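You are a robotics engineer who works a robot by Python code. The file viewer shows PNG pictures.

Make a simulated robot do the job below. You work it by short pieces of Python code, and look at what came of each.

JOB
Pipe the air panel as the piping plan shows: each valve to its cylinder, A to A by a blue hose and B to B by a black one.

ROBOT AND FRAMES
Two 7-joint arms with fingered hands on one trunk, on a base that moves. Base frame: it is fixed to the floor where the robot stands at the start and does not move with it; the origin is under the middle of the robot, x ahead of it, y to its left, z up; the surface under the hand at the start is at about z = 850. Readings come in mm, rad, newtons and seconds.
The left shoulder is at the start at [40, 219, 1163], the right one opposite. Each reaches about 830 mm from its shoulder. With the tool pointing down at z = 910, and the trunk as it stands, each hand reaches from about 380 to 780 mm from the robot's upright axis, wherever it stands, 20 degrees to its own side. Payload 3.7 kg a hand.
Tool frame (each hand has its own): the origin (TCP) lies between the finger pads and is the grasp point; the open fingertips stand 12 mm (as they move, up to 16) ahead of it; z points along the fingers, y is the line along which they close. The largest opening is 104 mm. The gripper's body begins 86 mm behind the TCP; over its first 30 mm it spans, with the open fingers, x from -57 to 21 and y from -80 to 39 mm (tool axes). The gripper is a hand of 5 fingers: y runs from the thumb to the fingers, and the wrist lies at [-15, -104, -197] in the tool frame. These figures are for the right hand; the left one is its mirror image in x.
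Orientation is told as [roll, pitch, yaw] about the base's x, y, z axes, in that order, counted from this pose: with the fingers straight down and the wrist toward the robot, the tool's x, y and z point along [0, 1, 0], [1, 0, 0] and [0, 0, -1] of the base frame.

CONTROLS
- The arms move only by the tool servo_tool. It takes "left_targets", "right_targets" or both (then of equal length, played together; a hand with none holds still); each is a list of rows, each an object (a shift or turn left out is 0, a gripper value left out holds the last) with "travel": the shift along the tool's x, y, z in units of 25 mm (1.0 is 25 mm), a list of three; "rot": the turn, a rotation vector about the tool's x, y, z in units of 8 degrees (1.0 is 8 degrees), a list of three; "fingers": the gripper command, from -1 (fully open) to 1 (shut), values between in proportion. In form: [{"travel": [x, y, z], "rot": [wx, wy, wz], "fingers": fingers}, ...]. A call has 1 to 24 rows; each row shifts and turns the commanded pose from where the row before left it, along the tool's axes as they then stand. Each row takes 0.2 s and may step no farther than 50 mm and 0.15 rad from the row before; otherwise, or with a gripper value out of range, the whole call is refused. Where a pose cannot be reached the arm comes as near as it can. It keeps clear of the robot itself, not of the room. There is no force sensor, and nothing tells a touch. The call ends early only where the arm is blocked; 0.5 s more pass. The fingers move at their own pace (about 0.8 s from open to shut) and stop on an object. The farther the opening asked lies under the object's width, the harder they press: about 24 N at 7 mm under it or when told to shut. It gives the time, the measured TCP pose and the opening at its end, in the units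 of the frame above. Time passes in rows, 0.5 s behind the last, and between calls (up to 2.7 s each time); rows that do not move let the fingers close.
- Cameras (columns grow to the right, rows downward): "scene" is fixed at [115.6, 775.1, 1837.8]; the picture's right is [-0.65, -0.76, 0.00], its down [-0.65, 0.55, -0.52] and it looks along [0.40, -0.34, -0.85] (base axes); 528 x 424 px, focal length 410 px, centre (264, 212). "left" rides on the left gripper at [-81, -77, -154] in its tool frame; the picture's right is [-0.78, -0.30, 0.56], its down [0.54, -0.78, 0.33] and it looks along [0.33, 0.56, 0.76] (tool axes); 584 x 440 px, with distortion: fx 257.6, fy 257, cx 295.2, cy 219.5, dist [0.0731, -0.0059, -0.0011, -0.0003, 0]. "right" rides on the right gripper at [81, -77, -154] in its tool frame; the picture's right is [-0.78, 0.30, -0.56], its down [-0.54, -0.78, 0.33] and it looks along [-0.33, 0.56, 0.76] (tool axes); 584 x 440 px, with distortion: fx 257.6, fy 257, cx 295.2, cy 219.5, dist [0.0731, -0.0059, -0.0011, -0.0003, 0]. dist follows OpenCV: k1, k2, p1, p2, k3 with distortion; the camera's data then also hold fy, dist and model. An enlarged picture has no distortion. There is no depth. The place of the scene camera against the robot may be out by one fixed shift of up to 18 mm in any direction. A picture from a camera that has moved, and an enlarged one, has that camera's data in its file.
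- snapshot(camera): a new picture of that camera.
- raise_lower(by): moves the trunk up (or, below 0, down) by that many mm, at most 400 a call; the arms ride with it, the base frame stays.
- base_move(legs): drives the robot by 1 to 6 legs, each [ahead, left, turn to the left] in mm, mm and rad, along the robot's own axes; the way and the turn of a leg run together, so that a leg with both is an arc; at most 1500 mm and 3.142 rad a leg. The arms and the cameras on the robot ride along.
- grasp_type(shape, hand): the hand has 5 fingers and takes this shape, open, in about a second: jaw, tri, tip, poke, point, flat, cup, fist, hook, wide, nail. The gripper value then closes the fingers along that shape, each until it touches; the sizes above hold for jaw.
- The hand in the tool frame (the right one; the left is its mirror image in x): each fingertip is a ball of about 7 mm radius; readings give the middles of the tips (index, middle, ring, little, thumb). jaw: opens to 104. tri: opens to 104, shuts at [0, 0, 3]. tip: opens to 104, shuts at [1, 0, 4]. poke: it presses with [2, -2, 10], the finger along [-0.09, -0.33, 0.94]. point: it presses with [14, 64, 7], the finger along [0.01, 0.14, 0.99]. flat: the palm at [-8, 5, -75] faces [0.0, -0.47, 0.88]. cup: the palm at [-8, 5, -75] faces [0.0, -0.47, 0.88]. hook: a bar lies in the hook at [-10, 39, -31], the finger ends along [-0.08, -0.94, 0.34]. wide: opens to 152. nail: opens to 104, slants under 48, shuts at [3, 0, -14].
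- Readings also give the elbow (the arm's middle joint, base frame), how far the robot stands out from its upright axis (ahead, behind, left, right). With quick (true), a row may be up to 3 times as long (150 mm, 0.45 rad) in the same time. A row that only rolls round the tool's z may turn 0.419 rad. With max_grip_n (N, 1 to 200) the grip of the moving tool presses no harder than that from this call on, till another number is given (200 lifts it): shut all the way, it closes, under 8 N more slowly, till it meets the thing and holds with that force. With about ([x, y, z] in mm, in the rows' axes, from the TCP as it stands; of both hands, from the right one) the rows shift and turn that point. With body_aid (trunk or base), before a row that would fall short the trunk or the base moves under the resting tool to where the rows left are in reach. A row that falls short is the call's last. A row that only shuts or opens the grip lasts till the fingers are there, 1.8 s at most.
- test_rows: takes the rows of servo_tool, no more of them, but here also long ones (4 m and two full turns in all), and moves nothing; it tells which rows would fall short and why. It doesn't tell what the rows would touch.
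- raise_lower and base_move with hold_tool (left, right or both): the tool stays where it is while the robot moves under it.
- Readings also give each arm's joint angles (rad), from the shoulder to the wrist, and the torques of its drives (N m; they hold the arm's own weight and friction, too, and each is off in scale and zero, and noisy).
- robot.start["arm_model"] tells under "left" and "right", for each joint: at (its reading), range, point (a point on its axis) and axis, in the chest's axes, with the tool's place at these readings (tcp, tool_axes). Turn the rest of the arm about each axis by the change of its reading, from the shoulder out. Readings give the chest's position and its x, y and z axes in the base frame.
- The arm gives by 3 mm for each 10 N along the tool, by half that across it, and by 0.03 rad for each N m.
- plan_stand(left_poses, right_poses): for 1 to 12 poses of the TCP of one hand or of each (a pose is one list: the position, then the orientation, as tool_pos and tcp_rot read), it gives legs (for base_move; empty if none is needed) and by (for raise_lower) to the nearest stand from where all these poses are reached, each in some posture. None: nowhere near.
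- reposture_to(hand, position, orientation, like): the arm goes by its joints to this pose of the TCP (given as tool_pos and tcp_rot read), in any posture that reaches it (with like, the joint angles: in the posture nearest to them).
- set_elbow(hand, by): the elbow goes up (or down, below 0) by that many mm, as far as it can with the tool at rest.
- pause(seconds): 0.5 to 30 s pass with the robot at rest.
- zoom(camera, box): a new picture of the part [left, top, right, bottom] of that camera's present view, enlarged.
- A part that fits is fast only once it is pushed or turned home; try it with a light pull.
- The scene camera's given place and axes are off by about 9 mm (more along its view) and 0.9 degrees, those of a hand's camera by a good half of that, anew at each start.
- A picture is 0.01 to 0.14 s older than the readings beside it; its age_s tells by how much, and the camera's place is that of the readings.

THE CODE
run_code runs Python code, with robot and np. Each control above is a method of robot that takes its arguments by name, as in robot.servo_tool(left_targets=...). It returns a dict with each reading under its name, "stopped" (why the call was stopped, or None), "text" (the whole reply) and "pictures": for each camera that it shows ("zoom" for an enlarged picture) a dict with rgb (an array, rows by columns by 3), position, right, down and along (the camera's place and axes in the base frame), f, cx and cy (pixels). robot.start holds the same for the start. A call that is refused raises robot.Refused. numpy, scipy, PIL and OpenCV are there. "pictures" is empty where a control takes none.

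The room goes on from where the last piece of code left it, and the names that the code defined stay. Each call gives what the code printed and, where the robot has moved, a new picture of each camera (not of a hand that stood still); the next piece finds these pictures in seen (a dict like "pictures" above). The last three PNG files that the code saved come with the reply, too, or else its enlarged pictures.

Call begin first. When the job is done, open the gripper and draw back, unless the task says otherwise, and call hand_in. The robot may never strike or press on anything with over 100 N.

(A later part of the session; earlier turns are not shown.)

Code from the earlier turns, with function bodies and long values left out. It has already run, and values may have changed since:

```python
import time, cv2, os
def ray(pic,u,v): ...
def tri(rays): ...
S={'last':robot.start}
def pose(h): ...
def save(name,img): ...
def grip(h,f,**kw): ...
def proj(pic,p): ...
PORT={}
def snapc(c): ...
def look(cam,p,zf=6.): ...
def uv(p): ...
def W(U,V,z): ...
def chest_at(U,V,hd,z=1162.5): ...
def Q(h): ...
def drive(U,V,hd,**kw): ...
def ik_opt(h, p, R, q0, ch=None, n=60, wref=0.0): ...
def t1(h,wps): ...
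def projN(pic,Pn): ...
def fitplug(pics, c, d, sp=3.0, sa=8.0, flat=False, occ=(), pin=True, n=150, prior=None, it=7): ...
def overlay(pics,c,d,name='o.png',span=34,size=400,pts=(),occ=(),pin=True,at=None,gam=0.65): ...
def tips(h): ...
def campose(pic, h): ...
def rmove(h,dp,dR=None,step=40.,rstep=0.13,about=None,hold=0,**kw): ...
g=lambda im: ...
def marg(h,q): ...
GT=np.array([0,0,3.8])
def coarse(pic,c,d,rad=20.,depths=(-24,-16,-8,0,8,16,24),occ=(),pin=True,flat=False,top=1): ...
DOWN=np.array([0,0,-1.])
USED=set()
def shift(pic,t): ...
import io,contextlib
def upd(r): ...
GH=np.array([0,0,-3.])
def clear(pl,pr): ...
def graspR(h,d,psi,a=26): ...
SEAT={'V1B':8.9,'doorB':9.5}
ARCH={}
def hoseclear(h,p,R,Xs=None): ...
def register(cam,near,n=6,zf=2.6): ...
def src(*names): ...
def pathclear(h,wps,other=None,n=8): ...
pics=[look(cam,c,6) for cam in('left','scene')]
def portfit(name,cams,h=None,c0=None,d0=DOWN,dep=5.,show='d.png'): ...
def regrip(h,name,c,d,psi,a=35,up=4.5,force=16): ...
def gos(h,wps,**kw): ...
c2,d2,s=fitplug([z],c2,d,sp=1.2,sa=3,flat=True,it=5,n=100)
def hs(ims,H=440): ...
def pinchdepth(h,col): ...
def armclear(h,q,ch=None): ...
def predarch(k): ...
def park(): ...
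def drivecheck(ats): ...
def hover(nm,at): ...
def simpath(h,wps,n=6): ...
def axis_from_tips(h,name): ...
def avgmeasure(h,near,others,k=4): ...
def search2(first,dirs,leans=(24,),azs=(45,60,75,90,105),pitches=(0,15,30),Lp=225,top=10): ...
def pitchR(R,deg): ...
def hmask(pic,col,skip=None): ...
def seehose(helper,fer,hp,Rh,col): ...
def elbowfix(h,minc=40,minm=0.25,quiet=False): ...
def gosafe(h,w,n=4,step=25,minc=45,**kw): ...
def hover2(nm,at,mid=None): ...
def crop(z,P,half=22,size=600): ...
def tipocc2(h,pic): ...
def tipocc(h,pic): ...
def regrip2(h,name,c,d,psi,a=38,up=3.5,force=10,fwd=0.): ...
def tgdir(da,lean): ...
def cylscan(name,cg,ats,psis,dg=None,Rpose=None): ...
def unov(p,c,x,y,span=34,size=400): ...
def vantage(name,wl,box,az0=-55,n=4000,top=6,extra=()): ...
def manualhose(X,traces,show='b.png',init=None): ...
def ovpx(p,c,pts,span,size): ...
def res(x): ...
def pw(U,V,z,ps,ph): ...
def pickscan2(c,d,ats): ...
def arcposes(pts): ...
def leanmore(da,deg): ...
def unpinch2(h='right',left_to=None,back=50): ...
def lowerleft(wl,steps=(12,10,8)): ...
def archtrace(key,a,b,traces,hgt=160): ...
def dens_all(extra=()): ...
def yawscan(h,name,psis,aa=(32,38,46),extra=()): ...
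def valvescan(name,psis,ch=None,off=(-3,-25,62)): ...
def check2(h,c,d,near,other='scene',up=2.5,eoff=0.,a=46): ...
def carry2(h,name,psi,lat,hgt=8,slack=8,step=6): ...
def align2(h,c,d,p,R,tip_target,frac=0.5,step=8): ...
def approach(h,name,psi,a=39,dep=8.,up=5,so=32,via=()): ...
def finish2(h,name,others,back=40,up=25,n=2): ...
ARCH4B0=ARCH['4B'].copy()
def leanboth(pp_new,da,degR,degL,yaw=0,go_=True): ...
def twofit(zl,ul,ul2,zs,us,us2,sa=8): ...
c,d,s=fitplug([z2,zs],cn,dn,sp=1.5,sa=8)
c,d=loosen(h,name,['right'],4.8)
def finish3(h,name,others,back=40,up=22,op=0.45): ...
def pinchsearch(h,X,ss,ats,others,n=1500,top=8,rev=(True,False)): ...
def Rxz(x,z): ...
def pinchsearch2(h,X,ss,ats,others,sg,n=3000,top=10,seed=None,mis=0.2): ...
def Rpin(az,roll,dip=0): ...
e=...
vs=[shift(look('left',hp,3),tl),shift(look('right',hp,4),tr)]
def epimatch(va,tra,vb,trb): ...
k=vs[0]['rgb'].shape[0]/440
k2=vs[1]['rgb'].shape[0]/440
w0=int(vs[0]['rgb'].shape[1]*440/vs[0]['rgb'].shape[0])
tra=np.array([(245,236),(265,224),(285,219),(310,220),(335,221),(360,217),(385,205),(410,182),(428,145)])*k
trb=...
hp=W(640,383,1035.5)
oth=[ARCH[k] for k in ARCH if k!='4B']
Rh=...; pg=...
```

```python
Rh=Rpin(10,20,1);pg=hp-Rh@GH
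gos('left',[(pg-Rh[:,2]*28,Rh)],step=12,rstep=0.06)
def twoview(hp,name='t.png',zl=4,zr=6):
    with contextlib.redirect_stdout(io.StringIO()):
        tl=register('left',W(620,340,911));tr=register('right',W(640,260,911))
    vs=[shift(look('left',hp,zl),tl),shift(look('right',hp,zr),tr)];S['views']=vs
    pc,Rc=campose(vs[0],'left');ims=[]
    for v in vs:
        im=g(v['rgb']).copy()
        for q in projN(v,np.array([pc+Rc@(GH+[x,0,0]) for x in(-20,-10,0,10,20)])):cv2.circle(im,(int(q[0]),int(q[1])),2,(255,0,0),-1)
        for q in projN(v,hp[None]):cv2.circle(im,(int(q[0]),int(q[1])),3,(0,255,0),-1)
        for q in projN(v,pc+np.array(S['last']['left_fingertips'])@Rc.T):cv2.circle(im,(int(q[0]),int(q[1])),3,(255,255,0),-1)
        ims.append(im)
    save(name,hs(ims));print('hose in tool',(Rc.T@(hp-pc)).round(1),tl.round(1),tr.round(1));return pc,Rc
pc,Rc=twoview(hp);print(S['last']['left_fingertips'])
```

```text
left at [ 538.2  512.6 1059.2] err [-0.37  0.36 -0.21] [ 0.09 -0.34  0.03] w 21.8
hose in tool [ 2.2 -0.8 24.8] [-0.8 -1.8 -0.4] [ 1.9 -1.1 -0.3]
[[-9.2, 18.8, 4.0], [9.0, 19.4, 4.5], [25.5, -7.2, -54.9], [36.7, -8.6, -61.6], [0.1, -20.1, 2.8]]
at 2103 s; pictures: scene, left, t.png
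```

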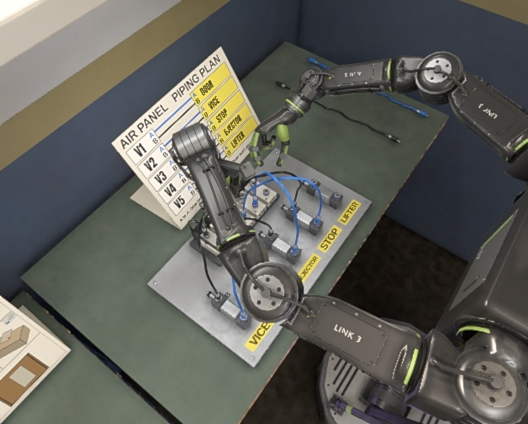

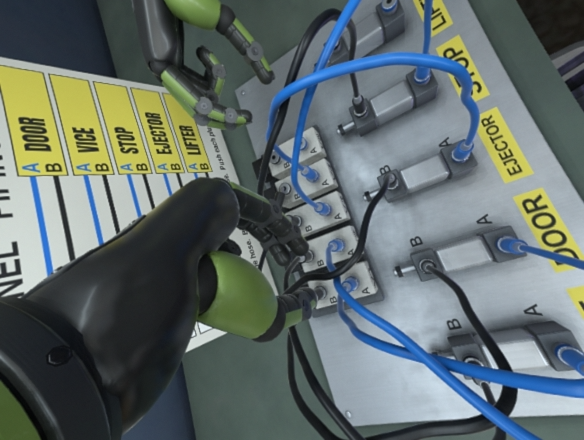

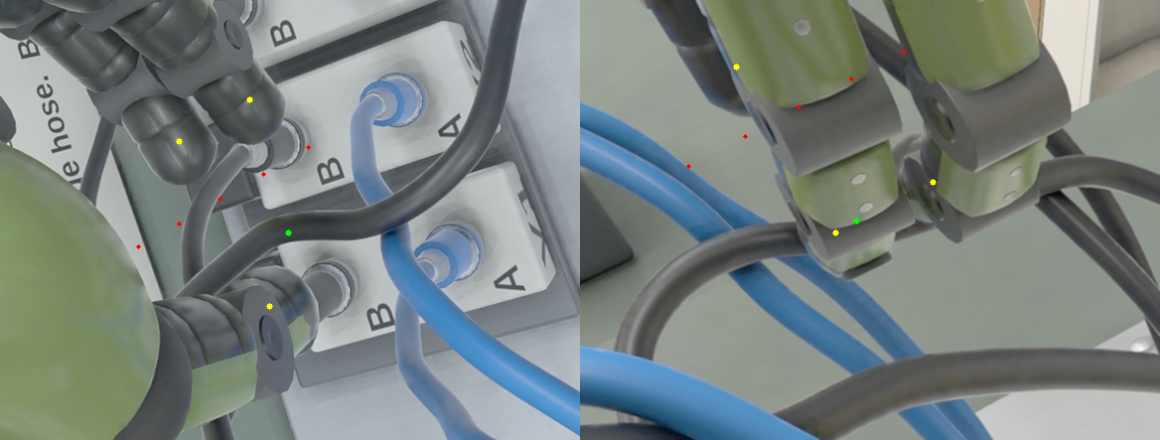

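```python
rmove('left',Rc@np.array([1.5,-0.8,27.5]),step=6)
pc,Rc=twoview(hp);pinchdepth('left','black')
```

```text
hose in tool [ 0.9 -0.3 -3.2] [-0.4  0.3  0.2] [ 1.8 -1.1 -0.3]
[(np.float64(5.47), array([ 8.2,  0.9, -3.6])), (np.float64(7.6), array([ 0.1, -0.7, -2.7])), (np.float64(6.4), array([-7.2, -2.4, -2.3]))]
at 2104 s; pictures: scene, left, t.png
```

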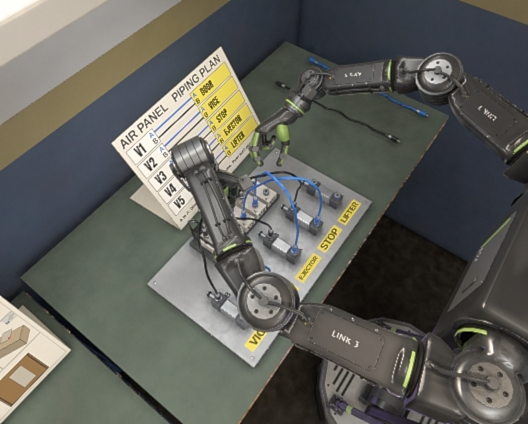

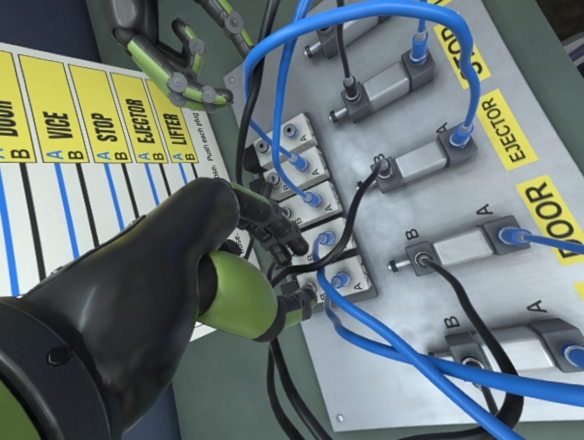

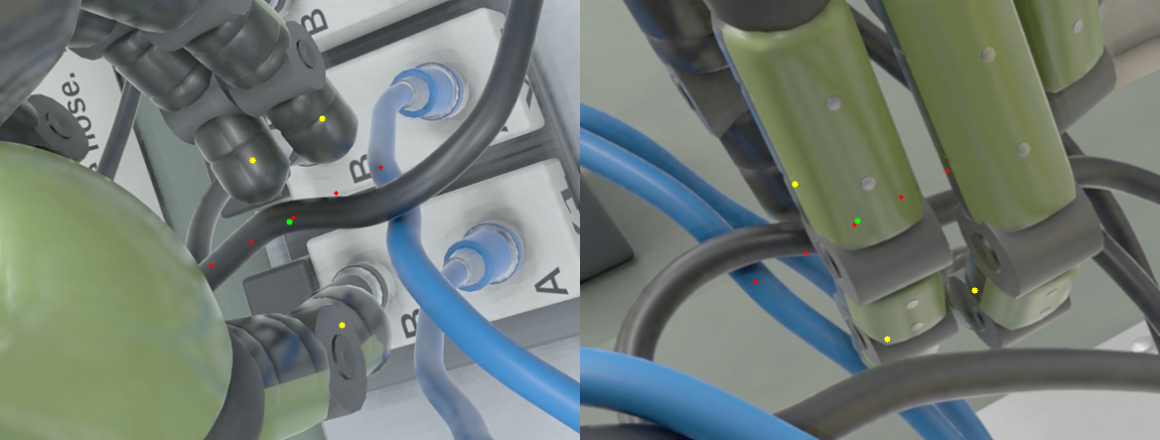

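```python
r=grip('left',1.0,max_grip_n=7.5);upd(robot.pause(seconds=1.0));print(S['last']['left_grip_width'],S['last']['left_fingertips'])
pc,Rc=twoview(hp)
```

```text
0.0 [[-8.9, 2.8, 3.7], [8.6, 6.2, 5.3], [25.2, -5.9, -63.2], [35.6, -6.9, -69.1], [0.5, -9.2, 4.0]]
hose in tool [ 1.2 -0.5 -2.7] [-0.4  0.3  0.2] [ 1.9 -1.1 -0.4]
at 2107 s; pictures: scene, left, t.png
```

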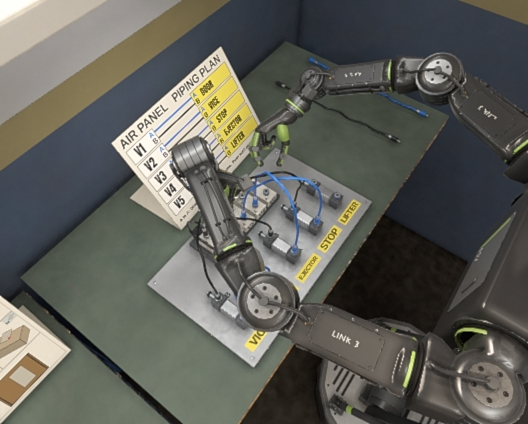

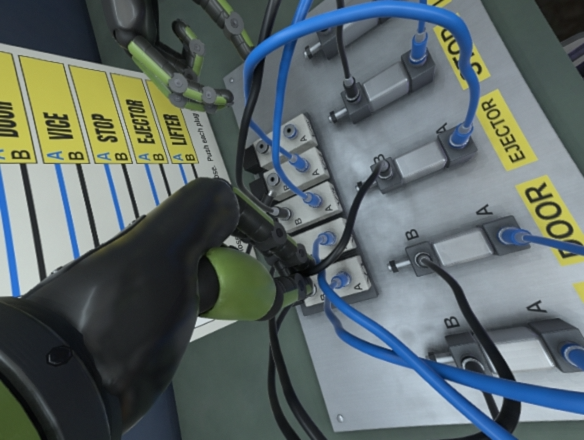

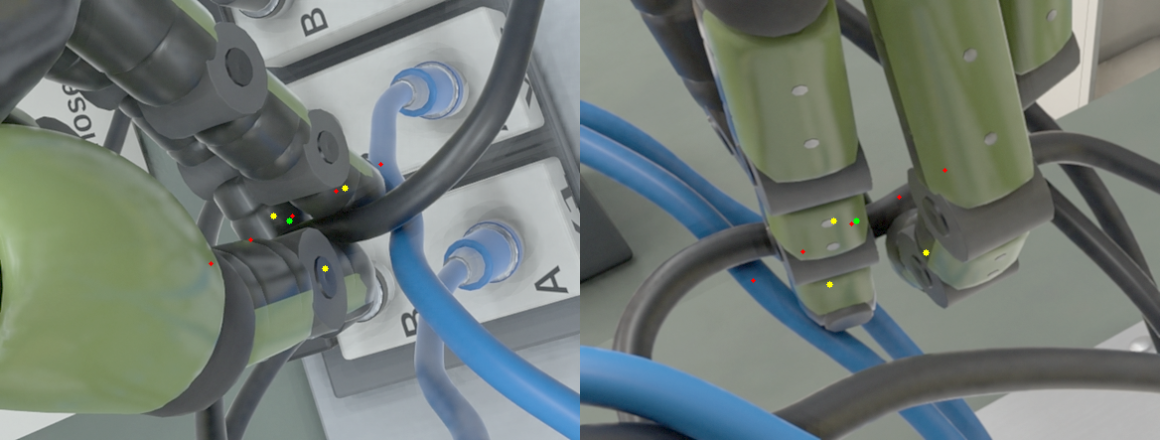

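```python
w=(pose('left')[0]+W(-8,-10,18),pose('left')[1]);print(t1('left',[w]));gos('left',[w],step=6)
hp=pose('left')[0]+pose('left')[1]@GH;pc,Rc=twoview(hp,zl=4,zr=4);print(S['last']['left_grip_width'],S['last']['left_fingertips'])
```

```text
every row is in reach
left at [ 527.8  509.5 1049.7] err [0.93 0.42 1.2 ] [0. 0. 0.] w 0.0
hose in tool [ 0.8  0.1 -2.8] [-1.3  0.4 -0.4] [ 1.9 -1.1 -0.3]
0.0 [[-8.9, 2.8, 3.7], [9.7, 4.6, 4.9], [24.5, -4.9, -65.4], [36.9, -5.6, -71.1], [0.5, -9.2, 4.0]]
at 2109 s; pictures: scene, left, t.png
```

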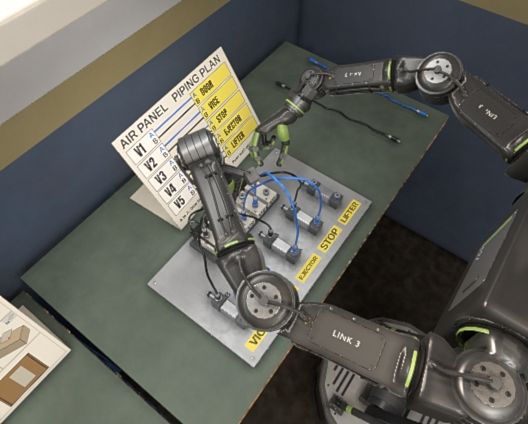

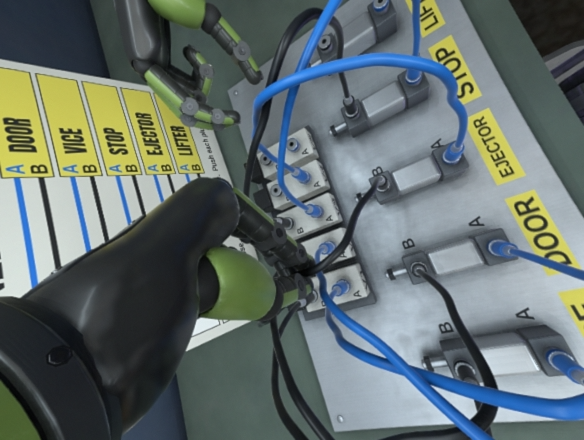

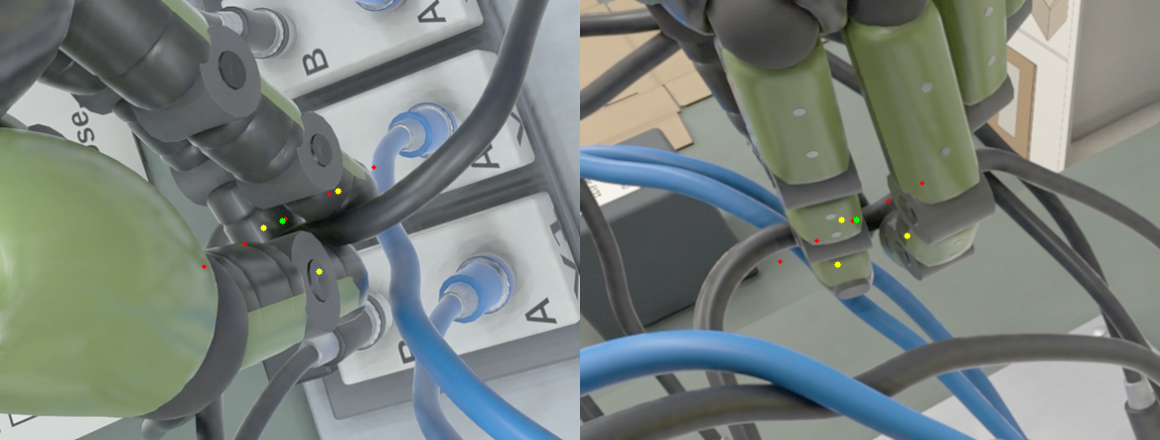

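```python
EB=PORT['ejB']+[0,0,33]
for k in('3A','3B','4A'):print(k,[uv(x).round().astype(int).tolist() for x in ARCH[k][::2]])
print([uv(x).round().astype(int).tolist() for x in ARCH4B0[::2]])
def lp(U,V,z,az,roll,dip):
    R=Rpin(az,roll,dip);return (W(U,V,z)-R@GH,R)
path=[(624,355,1075,12,15,-12),(615,335,1090,10,8,-22),(610,310,1096,0,0,-30),(606,285,1096,-12,-5,-32),(595,265,1096,-25,-10,-32)]
for a_ in path:
    w=lp(*a_);q,ok=ik_opt('left',*w,Q('left'))
    print(a_,'r %.0f'%np.linalg.norm(W(*a_[:3])-EB),hoseclear('left',*w,oth)[:9],q.round(2),round(marg('left',q),2),clear(w,pose('right'))[0],armclear('left',q))
print(t1('left',[lp(*a_) for a_ in path]))
```

```text
3A [[641, 307, 944], [638, 299, 991], [624, 283, 1033], [589, 270, 1069], [550, 244, 1086], [510, 219, 1075], [486, 206, 1033], [483, 196, 983], [479, 202, 936]]
3B [[686, 307, 944], [682, 294, 993], [670, 275, 1038], [633, 267, 1074], [602, 234, 1096], [566, 209, 1080], [548, 197, 1036], [549, 195, 986], [554, 202, 936]]
4A [[641, 257, 944], [644, 251, 993], [633, 252, 1040], [607, 261, 1080], [564, 270, 1088], [521, 282, 1069], [493, 295, 1031], [477, 301, 984], [479, 307, 936]]
[[686, 257, 944], [689, 257, 995], [683, 244, 1040], [651, 252, 1080], [607, 261, 1101], [570, 284, 1079], [554, 300, 1035], [551, 306, 986], [554, 307, 936]]
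(624, 355, 1075, 12, 15, -12) r 163 [ 31  45  43  41  60  38  56  89 112] [ 1.65  0.44 -1.47  1.27  1.62 -1.28 -0.58] 0.72 130 ([186, 122], [373, 597, 1246])
(615, 335, 1090, 10, 8, -22) r 168 [ 51  34  42  37  58  55  69  88 118] [ 1.59  0.54 -1.39  1.51  1.46 -1.16 -0.5 ] 0.85 131 ([193, 121], [362, 624, 1232])
(610, 310, 1096, 0, 0, -30) r 169 [ 31  17  32  39  55  67  71  84 107] [ 1.46  0.59 -1.24  1.6   1.48 -1.03 -0.77] 0.91 126 ([185, 105], [352, 639, 1197])
(606, 285, 1096, -12, -5, -32) r 170 [  6   7  25  40  51  47  69  77 102] [ 1.37  0.54 -1.14  1.5   1.71 -1.04 -1.17] 0.95 107 ([165, 88], [356, 627, 1175])
(595, 265, 1096, -25, -10, -32) r 170 [-12  12  25  43  49  30  56  71  98] [ 1.33  0.45 -1.06  1.31  1.96 -1.21 -1.54] 0.8 97 ([138, 72], [366, 601, 1162])
every row is in reach
at 2109 s; pictures: scene
```

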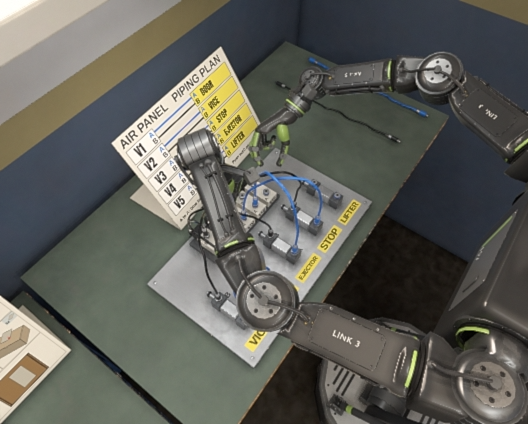

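```python
ims=[]
for a_ in path[:2]:
    gos('left',[lp(*a_)],step=8,rstep=0.05)
    ims.append(g(look('right',W(690,320,980),2.2)['rgb']))
save('t.png',hs(ims));print(S['last']['left_grip_width'],S['last']['left_fingertips'])
```

```text
left at [ 526.3  491.1 1073.9] err [-1.13 -0.42 -1.73] [ 0.3  -0.02 -0.22] w 0.0
left at [ 521.4  469.1 1087.3] err [ 0.28 -0.08 -0.05] [-0.06  0.17  0.3 ] w 0.0
0.0 [[-8.9, 2.8, 3.7], [9.7, 4.6, 4.9], [24.5, -4.9, -65.4], [36.9, -5.6, -71.1], [0.5, -9.2, 4.0]]
at 2113 s; pictures: scene, left, t.png
```

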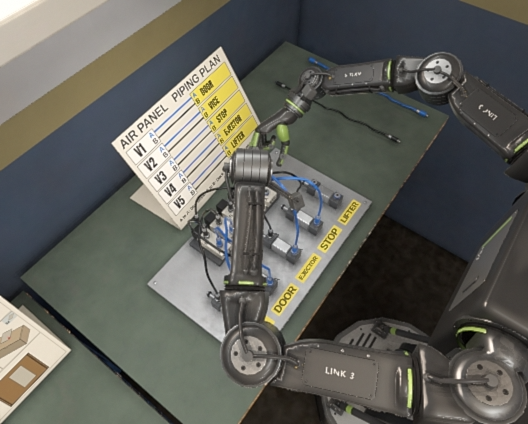

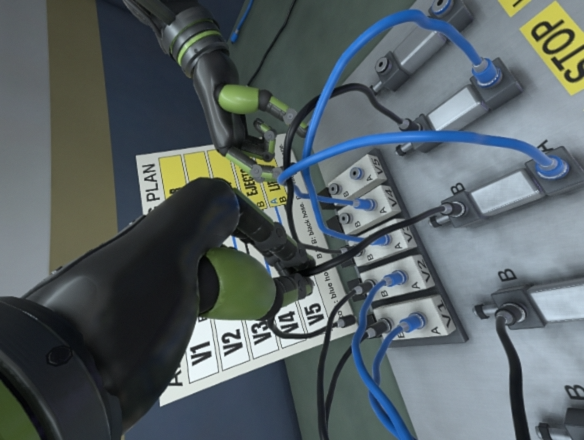

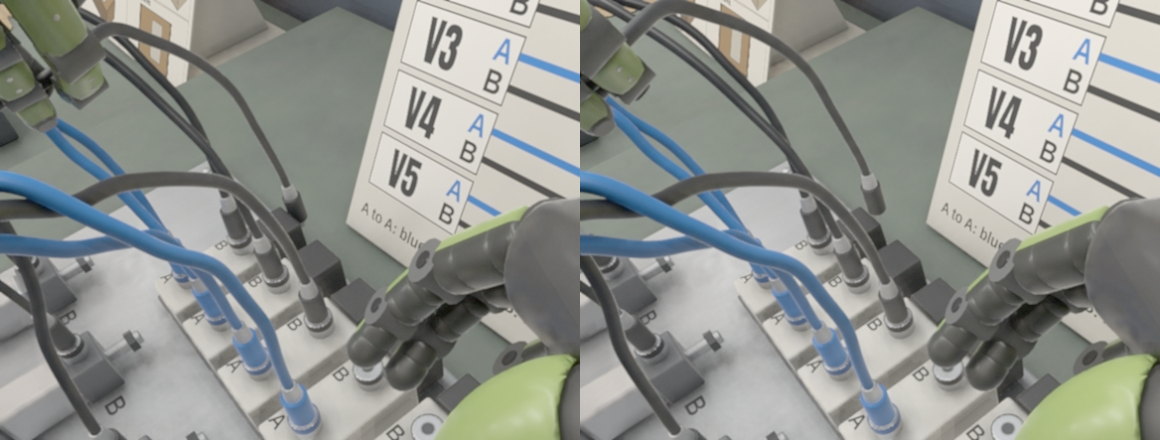

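```python
zr=look('right',W(690,320,980),2.2);zl=snapc('left')
c,e=tri([ray(zr,292*k,195*k),ray(zl,345,321)]);print(uv(c),e)
pics=[look('right',c,6),look('left',c,6)];c,d,s=fitplug(pics,c,DOWN,sp=2.5,sa=12);print(uv(c),uv(d),s);overlay(pics,c,d,name='f.png',span=45)
print(uv(pose('left')[0]),uv(pose('left')[1][:,0]))
```

```text
Traceback (most recent call last):
  File "code471", line 2, in <module>
    c,e=tri([ray(zr,292*k,195*k),ray(zl,345,321)]);print(uv(c),e)
             ~~~^^^^^^^^^^^^^^^^
  File "code3", line 15, in ray
    x,y=cv2.undistortPoints(np.array([[[u,v]]],float),K,d)[0,0]
                            ~~~~~~~~^^^^^^^^^^^^^^^^^
ValueError: could not convert string to float: '4A4A4A4A4A4A4A4A4A4A4A4A4A4A4A4A4A4A4A4A4A4A4A4A4A4A4A4A4A4A4A4A4A4A4A4A4A4A4A4A4A4A4A4A4A4A4A4A4A4A4A4A4A4A4A4A4A4A4A4A4A4A4A4A4A4A4A4A4A4A4A4A4A4A4A4A4A4A4A4A4A4A4A4A4A4A4A4A4A4A4A4A4A4A4A4A4A4A4A4A4A4A4A4A4A4A4A4A4A4A4A4A4A4A4A4A4A4A4A4A4A4A4A4A4A4A4A4A4A4A4A4A4A4A4A4A4A4A4A4A4A4A4A4A4A4A4A4A4A4A4A4A4A4A4A4A4A4A4A4A4A4A4A4A4A4A4A4A4A4A4A4A4A4A4A4A4A4A4A4A4A4A4A4A4A4A4A4A4A4A4A4A4A4A4A4A4A4A4A4A4A4A4A4A4A4A4A4A4A4A4A4A4A4A4A4A4A4A4A4A4A4A4A4A4A4A4A4A4A4A4A4A4A4A4A4A4A4A4A4A4A4A4A4A4A4A4A4A4A4A4A4A4A4A4A4A4A4A4A4A4A4A4A4A4A4A4A4A4A4A4A4A4A4A4A4A4A4A4A4A4A4A4A4A4A4A4A4A4A4A4A4A'
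at 2113 s; pictures: 7165_zoom.png
```

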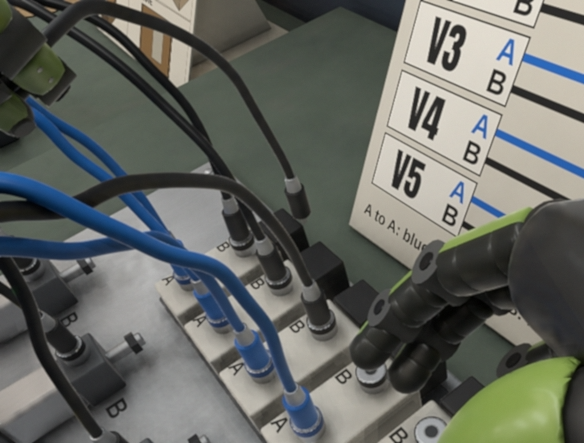

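```python
c,e=tri([ray(zr,298,203),ray(zl,345,321)]);print(uv(c),e)
pics=[look('right',c,6),look('left',c,6)];c,d,s=fitplug(pics,c,DOWN,sp=2.5,sa=12);print(uv(c),uv(d),s);overlay(pics,c,d,name='f.png',span=45)
print(uv(pose('left')[0]),uv(pose('left')[1][:,0]))
```

```text
[727.84 391.86 927.34] [3.1276751927770254, 3.127675192777104]
[725.61 390.09 928.85] [-0.    0.03 -1.  ] [0.36, 0.36]
[ 615.76  335.78 1087.3 ] [0.91 0.16 0.38]
at 2113 s; pictures: f.png
```

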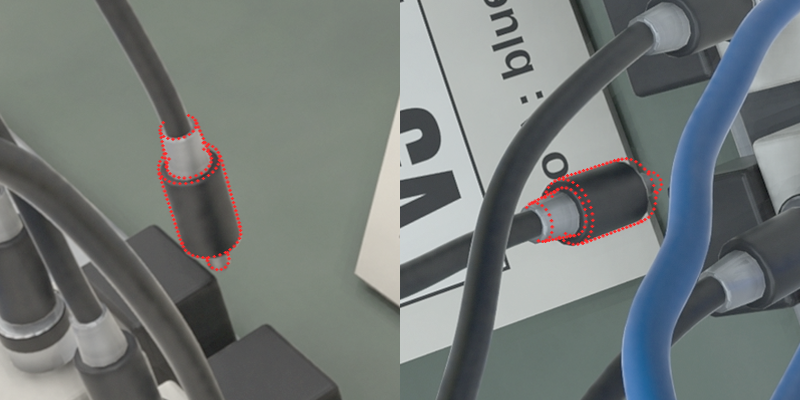

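```python
w=lp(610,335,1097,10,4,-40);print(np.linalg.norm(W(610,335,1097)-EB),hoseclear('left',*w,oth),t1('left',[w]))
gos('left',[w],step=8,rstep=0.04);upd(robot.pause(seconds=1.0))
def plugfind(c0,cams=('right','left'),rad=40):
    rays=[]
    for cam in cams:
        z=look(cam,c0,5 if cam=='scene' else 3);cc,s=coarse(z,c0,DOWN,rad,(0,));rays.append(ray(z,*proj(z,cc)))
    c,e=tri(rays);pics=[look(cam,c,6) for cam in cams];c,d,s=fitplug(pics,c,DOWN,sp=2.5,sa=10);print(uv(c),uv(d),s,np.round(e,1));overlay(pics,c,d,name='f.png',span=60);return c,d
c,d=plugfind(W(715,385,955),rad=30)
for at in[(35,250,6),(35,240,5),(36,235,3)]:
    ch=chest_at(*at,S['last']['chest position'][2]);q,ok=ik_opt('left',*pose('left'),Q('left'),ch);o=[round(marg('left',q),2),armclear('left',q,ch)]
    for nm,ps in(('V4A',23),('V3B',35),('V4B',28)):
        R=graspR('right',DOWN,ps,40);q,ok=ik_opt('right',PORT[nm]+[0,0,16]-R@GT,R,Q('right'),ch);o.append((nm,ok,round(marg('right',q),2),round(q[3],2)))
    print(at,o)
```

```text
172.53391187329217 [ 54  33  40  35  56  57  66  83 100 116 104 115] every row is in reach
left at [ 517.3  468.4 1093.8] err [ 0.33 -0.38  0.91] [-0.04  0.16 -0.17] w 0.0
[683.54 374.9  967.49] [ 0.13 -0.08 -0.99] [0.19, 0.21] [18.4 18.4]
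(35, 250, 6) [np.float64(0.82), ([214, 111], [318, 640, 1207]), ('V4A', True, np.float64(0.3), np.float64(1.18)), ('V3B', True, np.float64(0.12), np.float64(0.16)), ('V4B', True, np.float64(0.37), np.float64(0.72))]
(35, 240, 5) [np.float64(0.79), ([214, 111], [316, 639, 1206]), ('V4A', True, np.float64(0.3), np.float64(1.15)), ('V3B', False, np.float64(0.1), np.float64(0.13)), ('V4B', True, np.float64(0.35), np.float64(0.66))]
(36, 235, 3) [np.float64(0.75), ([212, 111], [319, 641, 1205]), ('V4A', True, np.float64(0.31), np.float64(1.1)), ('V3B', False, np.float64(0.16), np.float64(0.2)), ('V4B', True, np.float64(0.33), np.float64(0.57))]
at 2117 s; pictures: scene, left, f.png
```

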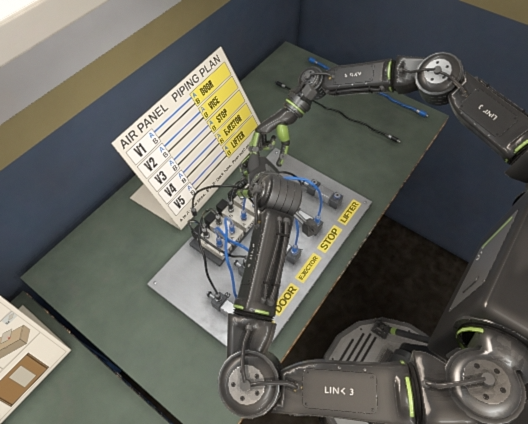

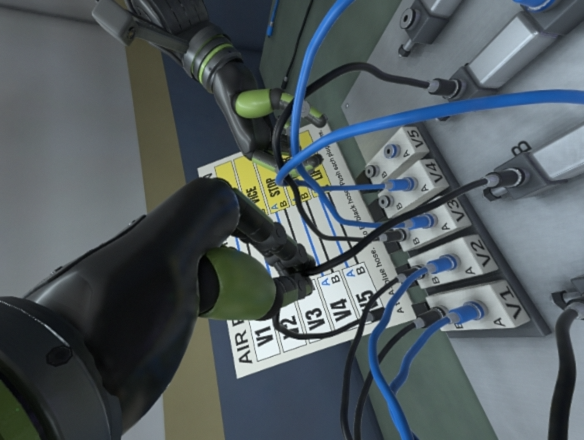

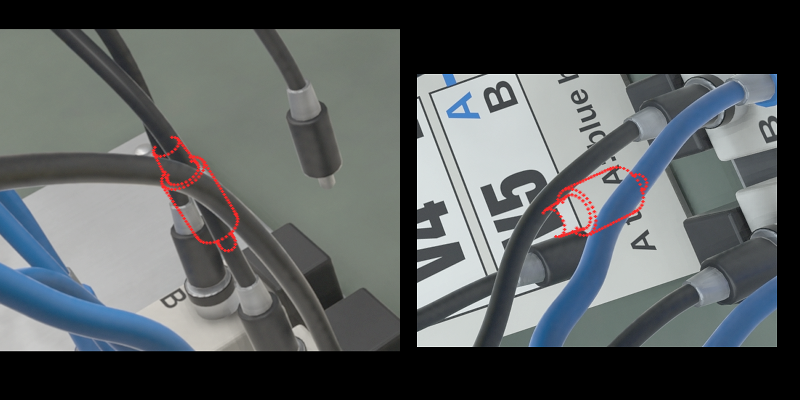

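```python
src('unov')
pics=[look(cam,c,6) for cam in('right','left')]
c2,e=tri([ray(pics[0],*unov(pics[0],c,314,140,60,400)),ray(pics[1],*unov(pics[1],c,568-400,258,60,400))]);print(uv(c2),e)
pics=[look(cam,c2,6) for cam in('right','left')];c,d,s=fitplug(pics,c2,DOWN,sp=2.5,sa=10);print(uv(c),uv(d),s);overlay(pics,c,d,name='f.png',span=45)
```

```text
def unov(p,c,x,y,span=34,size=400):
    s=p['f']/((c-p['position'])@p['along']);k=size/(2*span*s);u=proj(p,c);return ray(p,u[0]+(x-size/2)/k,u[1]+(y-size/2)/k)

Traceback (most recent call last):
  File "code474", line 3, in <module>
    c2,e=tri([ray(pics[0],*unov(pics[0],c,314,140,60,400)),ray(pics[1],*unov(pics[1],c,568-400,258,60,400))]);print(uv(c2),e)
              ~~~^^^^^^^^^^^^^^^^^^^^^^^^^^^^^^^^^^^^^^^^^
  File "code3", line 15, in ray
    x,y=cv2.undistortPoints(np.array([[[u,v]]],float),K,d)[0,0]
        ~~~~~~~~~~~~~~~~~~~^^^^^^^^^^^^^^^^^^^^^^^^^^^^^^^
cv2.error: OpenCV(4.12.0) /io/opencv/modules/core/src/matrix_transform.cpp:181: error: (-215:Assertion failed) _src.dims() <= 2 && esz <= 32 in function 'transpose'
at 2117 s; pictures: 7181_zoom.png, 7182_zoom.png
```

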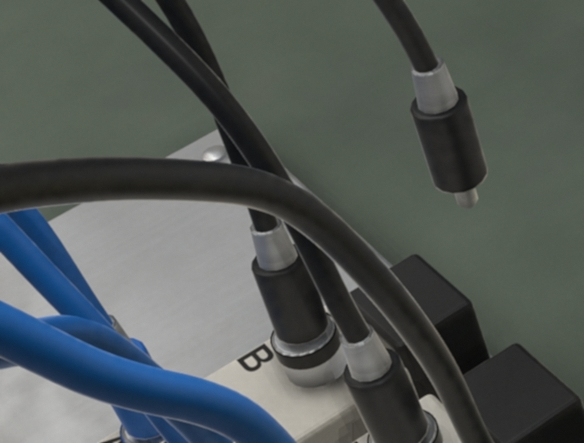

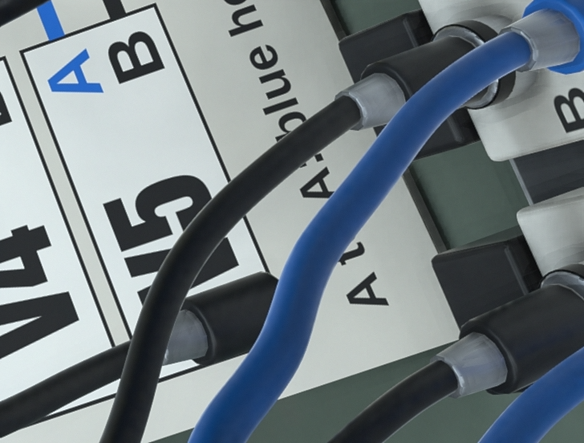

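```python
c2,e=tri([ray(pics[0],448,140),ray(pics[1],240,315)]);print(uv(c2),e)
pics=[look(cam,c2,6) for cam in('right','left')];c,d,s=fitplug(pics,c2,DOWN,sp=2.5,sa=10);print(uv(c),uv(d),s);overlay(pics,c,d,name='f.png',span=45)
Xs=[ARCH[k_] for k_ in ARCH if k_!='4B']
del ARCH['4B']
USED.discard('V4B')
for nm in('V3B','V4A'):yawscan('right',nm,(15,23,30,38),(36,42))
for at in[(35,250,6),(35,250,9),(38,265,8),(35,235,9),(38,250,12)]:
    ch=chest_at(*at,S['last']['chest position'][2]);q,ok=ik_opt('left',*pose('left'),Q('left'),ch);o=[round(marg('left',q),2)]
    for nm,ps in(('V4A',23),('V3B',30),('V3B',36),('V4B',28)):
        R=graspR('right',DOWN,ps,40);q,ok=ik_opt('right',PORT[nm]+[0,0,16]-R@GT,R,Q('right'),ch);o.append((nm,ps,ok,float(round(marg('right',q),2)),float(round(q[3],2))))
    print(at,o)
print(Q('right'))
```

```text
[730.53 390.07 953.8 ] [0.45660171205183087, 0.4566017120521267]
[731.35 390.27 954.41] [ 0.02  0.02 -1.  ] [0.36, 0.33]
V3B 15 [(36, -26, 6), (42, -25, 6)]
V3B 23 [(36, -19, 6), (42, -16, 0)]
V3B 30 [(36, -17, 0), (42, -16, 0)]
V3B 38 [(36, -17, 0), (42, -16, 0)]
V4A 15 [(36, -17, 0), (42, -16, 0)]
V4A 23 [(36, -17, 0), (42, -16, 0)]
V4A 30 [(36, -17, 0), (42, -16, 0)]
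V4A 38 [(36, -17, 0), (42, -16, 0)]
(35, 250, 6) [np.float64(0.82), ('V4A', 23, True, 0.3, 1.18), ('V3B', 30, True, 0.34, 0.56), ('V3B', 36, False, 0.1, 0.13), ('V4B', 28, True, 0.37, 0.72)]
(35, 250, 9) [np.float64(0.85), ('V4A', 23, True, 0.29, 1.25), ('V3B', 30, True, 0.33, 0.71), ('V3B', 36, True, 0.39, 0.46), ('V4B', 28, True, 0.37, 0.83)]
(38, 265, 8) [np.float64(0.84), ('V4A', 23, True, 0.32, 1.26), ('V3B', 30, True, 0.35, 0.73), ('V3B', 36, True, 0.38, 0.48), ('V4B', 28, True, 0.38, 0.84)]
(35, 235, 9) [np.float64(0.86), ('V4A', 23, True, 0.29, 1.24), ('V3B', 30, True, 0.32, 0.68), ('V3B', 36, True, 0.36, 0.4), ('V4B', 28, True, 0.35, 0.82)]
(38, 250, 12) [np.float64(0.78), ('V4A', 23, True, 0.28, 1.34), ('V3B', 30, True, 0.37, 0.85), ('V3B', 36, True, 0.39, 0.67), ('V4B', 28, True, 0.37, 0.96)]
[ 1.67  0.4  -2.24  0.83  0.05  0.94  2.52]
at 2117 s; pictures: f.png
```

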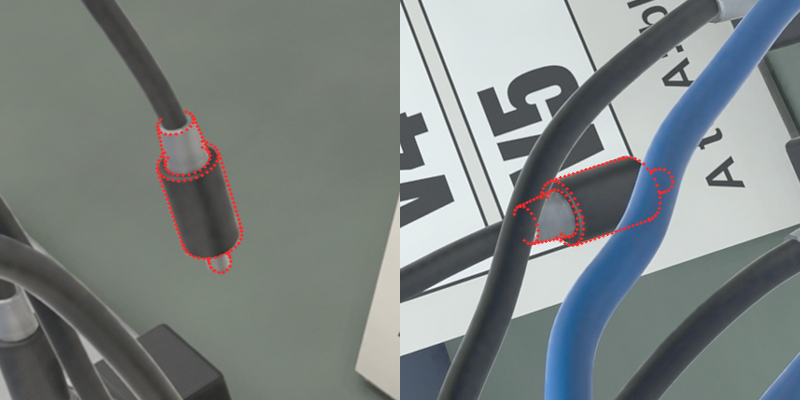

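```python
drive(36,250,9,hold_tool='both')
print(uv(pose('left')[0]),uv(pose('right')[0]),Q('left').round(2),Q('right').round(2),armclear('left',Q('left')),armclear('right',Q('right')))
def ownscan(h,name,own,psis,aa=(36,42),z=16):
    Xs=[ARCH[k_] for k_ in ARCH if k_!=own]+[np.array([PORT[k_]+[0,0,5],PORT[k_]+[0,0,20],PORT[k_]+[0,0,33]]) for k_ in USED if k_!=name]
    for psi in psis:
        for a in aa:
            R=graspR(h,DOWN,psi,a);print(name,psi,a,hoseclear(h,PORT[name]+[0,0,z]-R@GT,R,Xs),hoseclear(h,PORT[name]+[0,0,z]-R@GT,R,[ARCH[own]]).tolist()[1:])
ownscan('right','V3B','3B',(25,32,40));ownscan('right','V4A','4A',(15,23,30))
```

```text
base [ 35.85 247.62] 8.9 None
[ 611.77  334.57 1093.9 ] [ 647.96  179.39 1008.9 ] [ 1.4   0.43 -1.21  1.68  1.05 -1.09 -0.52] [ 1.75  0.66 -2.28  1.1   0.02  0.8   2.52] ([195, 109], [317, 628, 1180]) ([309, 177], [398, -104, 1256])
V3B 25 36 [ 26  44  51  65  40   9 -17  12  26  53   8  31] [9, 19, 24, 24, 19, 24, 18, 40, 37, -6, 21]
V3B 25 42 [ 26  46  51  66  44   8 -12  18  35  64  17  42] [10, 21, 28, 31, 21, 29, 29, 51, 54, -1, 37]
V3B 32 36 [26 41 56 68 47 10 -9 20 34 61 14 39] [9, 19, 25, 26, 19, 24, 20, 42, 52, -1, 33]
V3B 32 42 [26 43 57 71 51 10 -4 26 43 72 26 51] [10, 22, 29, 32, 21, 28, 31, 53, 70, 9, 49]
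V3B 40 36 [27 38 56 64 55 14  0 30 43 71 23 49] [9, 19, 26, 27, 19, 24, 24, 46, 68, 7, 45]
V3B 40 42 [27 40 57 68 59 14  5 36 52 81 37 61] [10, 22, 31, 34, 21, 29, 34, 57, 85, 21, 62]
V4A 15 36 [33 42 56 43 59 48 24 42 32 41 -7 17] [8, 17, 20, 26, 21, 34, 34, 67, 98, 32, 69]
V4A 15 42 [34 45 60 50 68 47 25 46 41 54  1 32] [9, 20, 25, 32, 22, 38, 42, 77, 111, 47, 84]
V4A 23 36 [33 39 51 37 56 50 31 54 46 54 -4 29] [8, 18, 21, 26, 20, 34, 34, 68, 101, 39, 75]
V4A 23 42 [33 41 55 44 64 50 33 59 56 68  8 45] [9, 21, 26, 32, 22, 37, 41, 78, 113, 54, 87]
V4A 30 36 [33 35 46 32 52 53 38 61 59 66  1 39] [8, 18, 21, 26, 20, 33, 34, 69, 104, 46, 78]
V4A 30 42 [33 37 50 39 59 53 41 69 69 81 16 56] [10, 21, 26, 32, 21, 37, 41, 78, 114, 60, 90]
at 2118 s; pictures: scene
```

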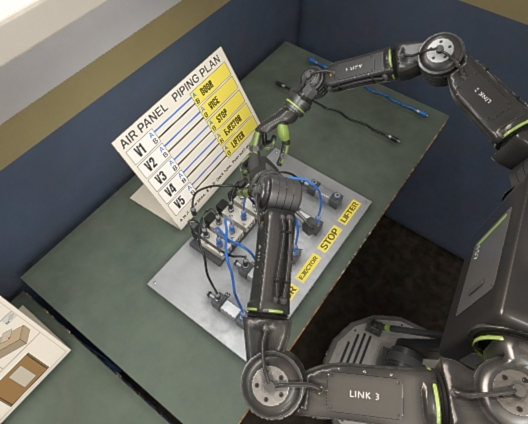

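```python
def appw(h,name,psi,a=39,dep=8.,up=5,so=32):
    sg=1 if h=='right' else -1;R=graspR(h,DOWN,psi,a);e=R@np.array([sg*np.cos(np.radians(a)),0,np.sin(np.radians(a))]);g_=PORT[name]+[0,0,20.5-dep+up]
    return [(g_-e*(so+25)+[0,0,35]-R@GT,R),(g_-e*so+[0,0,16]-R@GT,R),(g_-e*16+[0,0,5]-R@GT,R)]
wps=appw('right','V4A',28,41);print([uv(w[0]).round() for w in wps],pathclear('right',wps),t1('right',wps))
for w in wps:print(hoseclear('right',*w,dens_all()))
grip('right',0.5,max_grip_n=10)
gos('right',wps,step=8,rstep=0.06)
c,d=portfit('V4A',['right','left'],'right',dep=8.3);print(S['last']['right_grip_width'])
```

```text
[array([669., 205., 967.]), array([658., 227., 948.]), array([650., 241., 937.])] [(114, 36), (91, 14), (77, 1)] every row is in reach
[ 36  54  71  78  88  62  80  98 116 134  77 109]
[ 14  32  48  53  62  41  59  71  94 108  46  82]
[ 0 20 34 39 47 30 47 56 79 91 27 66]
right at [577.6 385.3 935.4] err [-0.88 -0.48  1.18] [ 0.04  0.26 -0.05] w 27.8
V4A depth 9.3 tilt [0.1 2.5] [0.42, 0.42]
27.8
at 2123 s; pictures: scene, right, d.png
```

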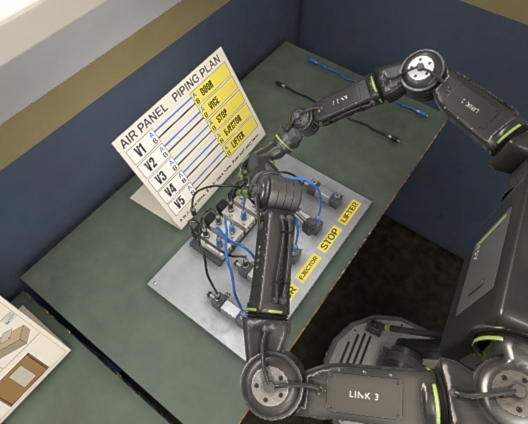

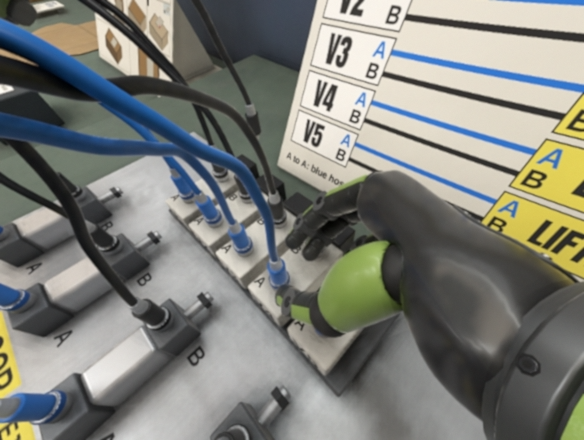

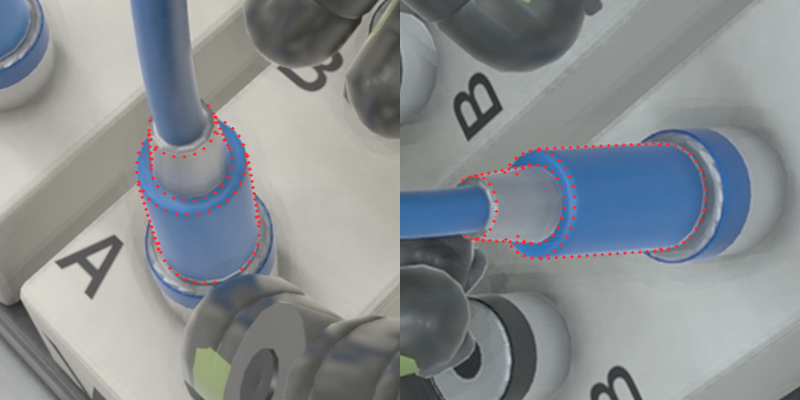

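```python
regrip('right','V4A',c,d,28,a=41,up=5,force=16)
```

```text
off [ 0.6  0.  -0.2]
index [ 4.   7.7 21.7] r 8.7
middle [13.5 -1.3 10.6] r 13.5
ring [ 24.1 -59.8  51.6] r 64.5
little [ 29.4 -70.6  48.7] r 76.5
thumb [-9.2 -6.4 16.8] r 11.2
at 2128 s; pictures: scene, right, 7220_zoom.png, 7221_zoom.png, 7222_zoom.png
```

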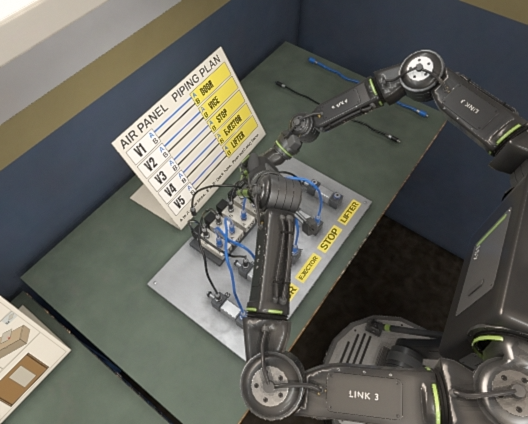

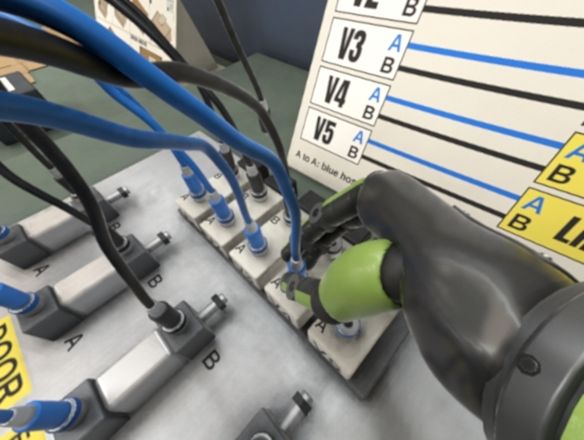

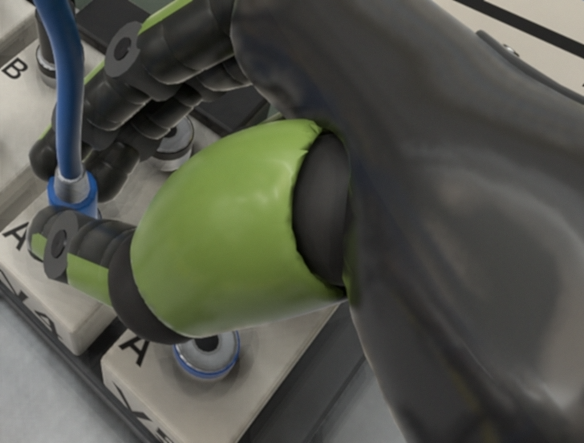

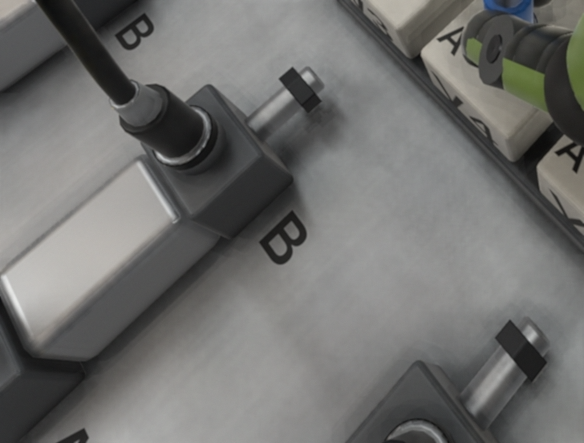

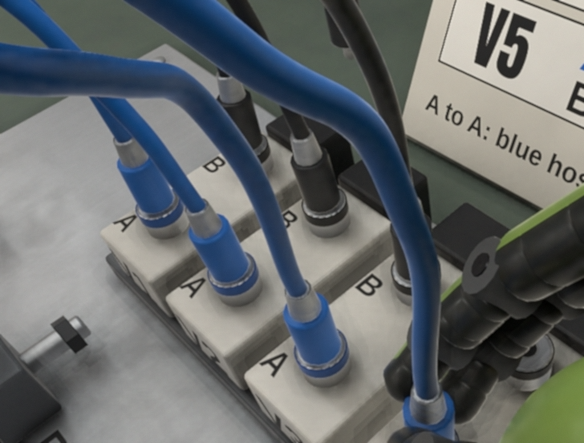

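```python
finish2('right','V4A',['left'],back=40,up=25,n=2);print(SEAT)
```

```text
(0.0, 0.5, 2.5) defl 1.8 depth 9.2 tilt [-2.4  2.1] a 38 c [-3.3  0.3  6.8] [0.45, 0.35] 7.9 F [ 3.  3. -7.]
(-0.5, 0.4, 2) defl 3.6 depth 8.6 tilt [-3.2  1.8] a 38 c [-2.8  0.1  6.1] [0.45, 0.35] 7.9 F [ 1.  2. -8.]
V4A depth 8.8 tilt [-2.7  1.5] [0.43, 0.4]
{'V1B': 8.9, 'doorB': 9.5, 'V1A': 8.9, 'doorA': 9.4, 'V2B': np.float64(8.9), 'viceB': np.float64(9.0), 'V2A': np.float64(9.1), 'viceA': np.float64(8.8), 'V3B': np.float64(8.6), 'stopB': np.float64(9.2), 'V3A': np.float64(9.6), 'stopA': np.float64(9.4), 'V4B': np.float64(9.0), 'ejB': np.float64(9.3), 'V4A': np.float64(8.8), 'ejA': np.float64(9.6)}
at 2133 s; pictures: scene, right, m.png, d.png
```

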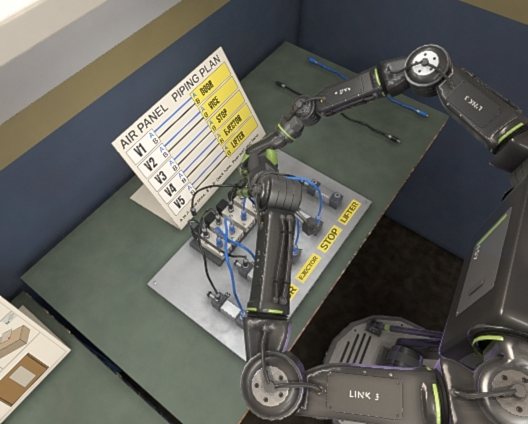

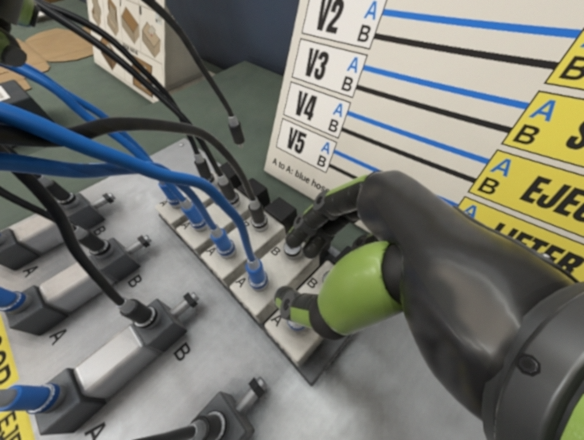

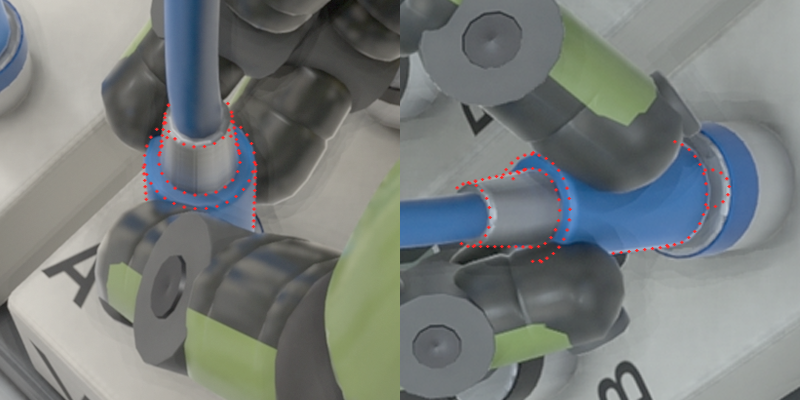

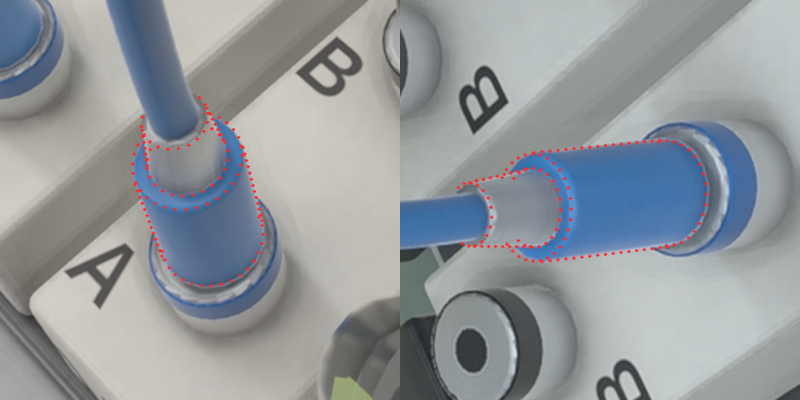

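```python
import PIL.Image
ims=[]
for nm in('V3B','V3A','V2B','V2A'):
    portfit(nm,['right','left'],'right',dep=8.8,show='d.png');ims.append(np.array(PIL.Image.open('d.png').convert('RGB')))
save('t.png',np.vstack([np.hstack(ims[:2]),np.hstack(ims[2:])]))
```

```text
V3B depth 8.2 tilt [0.7 1.8] [0.45, 0.38]
V3A depth 9.8 tilt [ 1.2 -0.7] [0.39, 0.36]
V2B depth 8.8 tilt [ 0.6 -2.8] [0.39, 0.3]
V2A depth 9.8 tilt [ 2.3 -1.8] [0.36, 0.45]
at 2133 s; pictures: d.png, t.png
```

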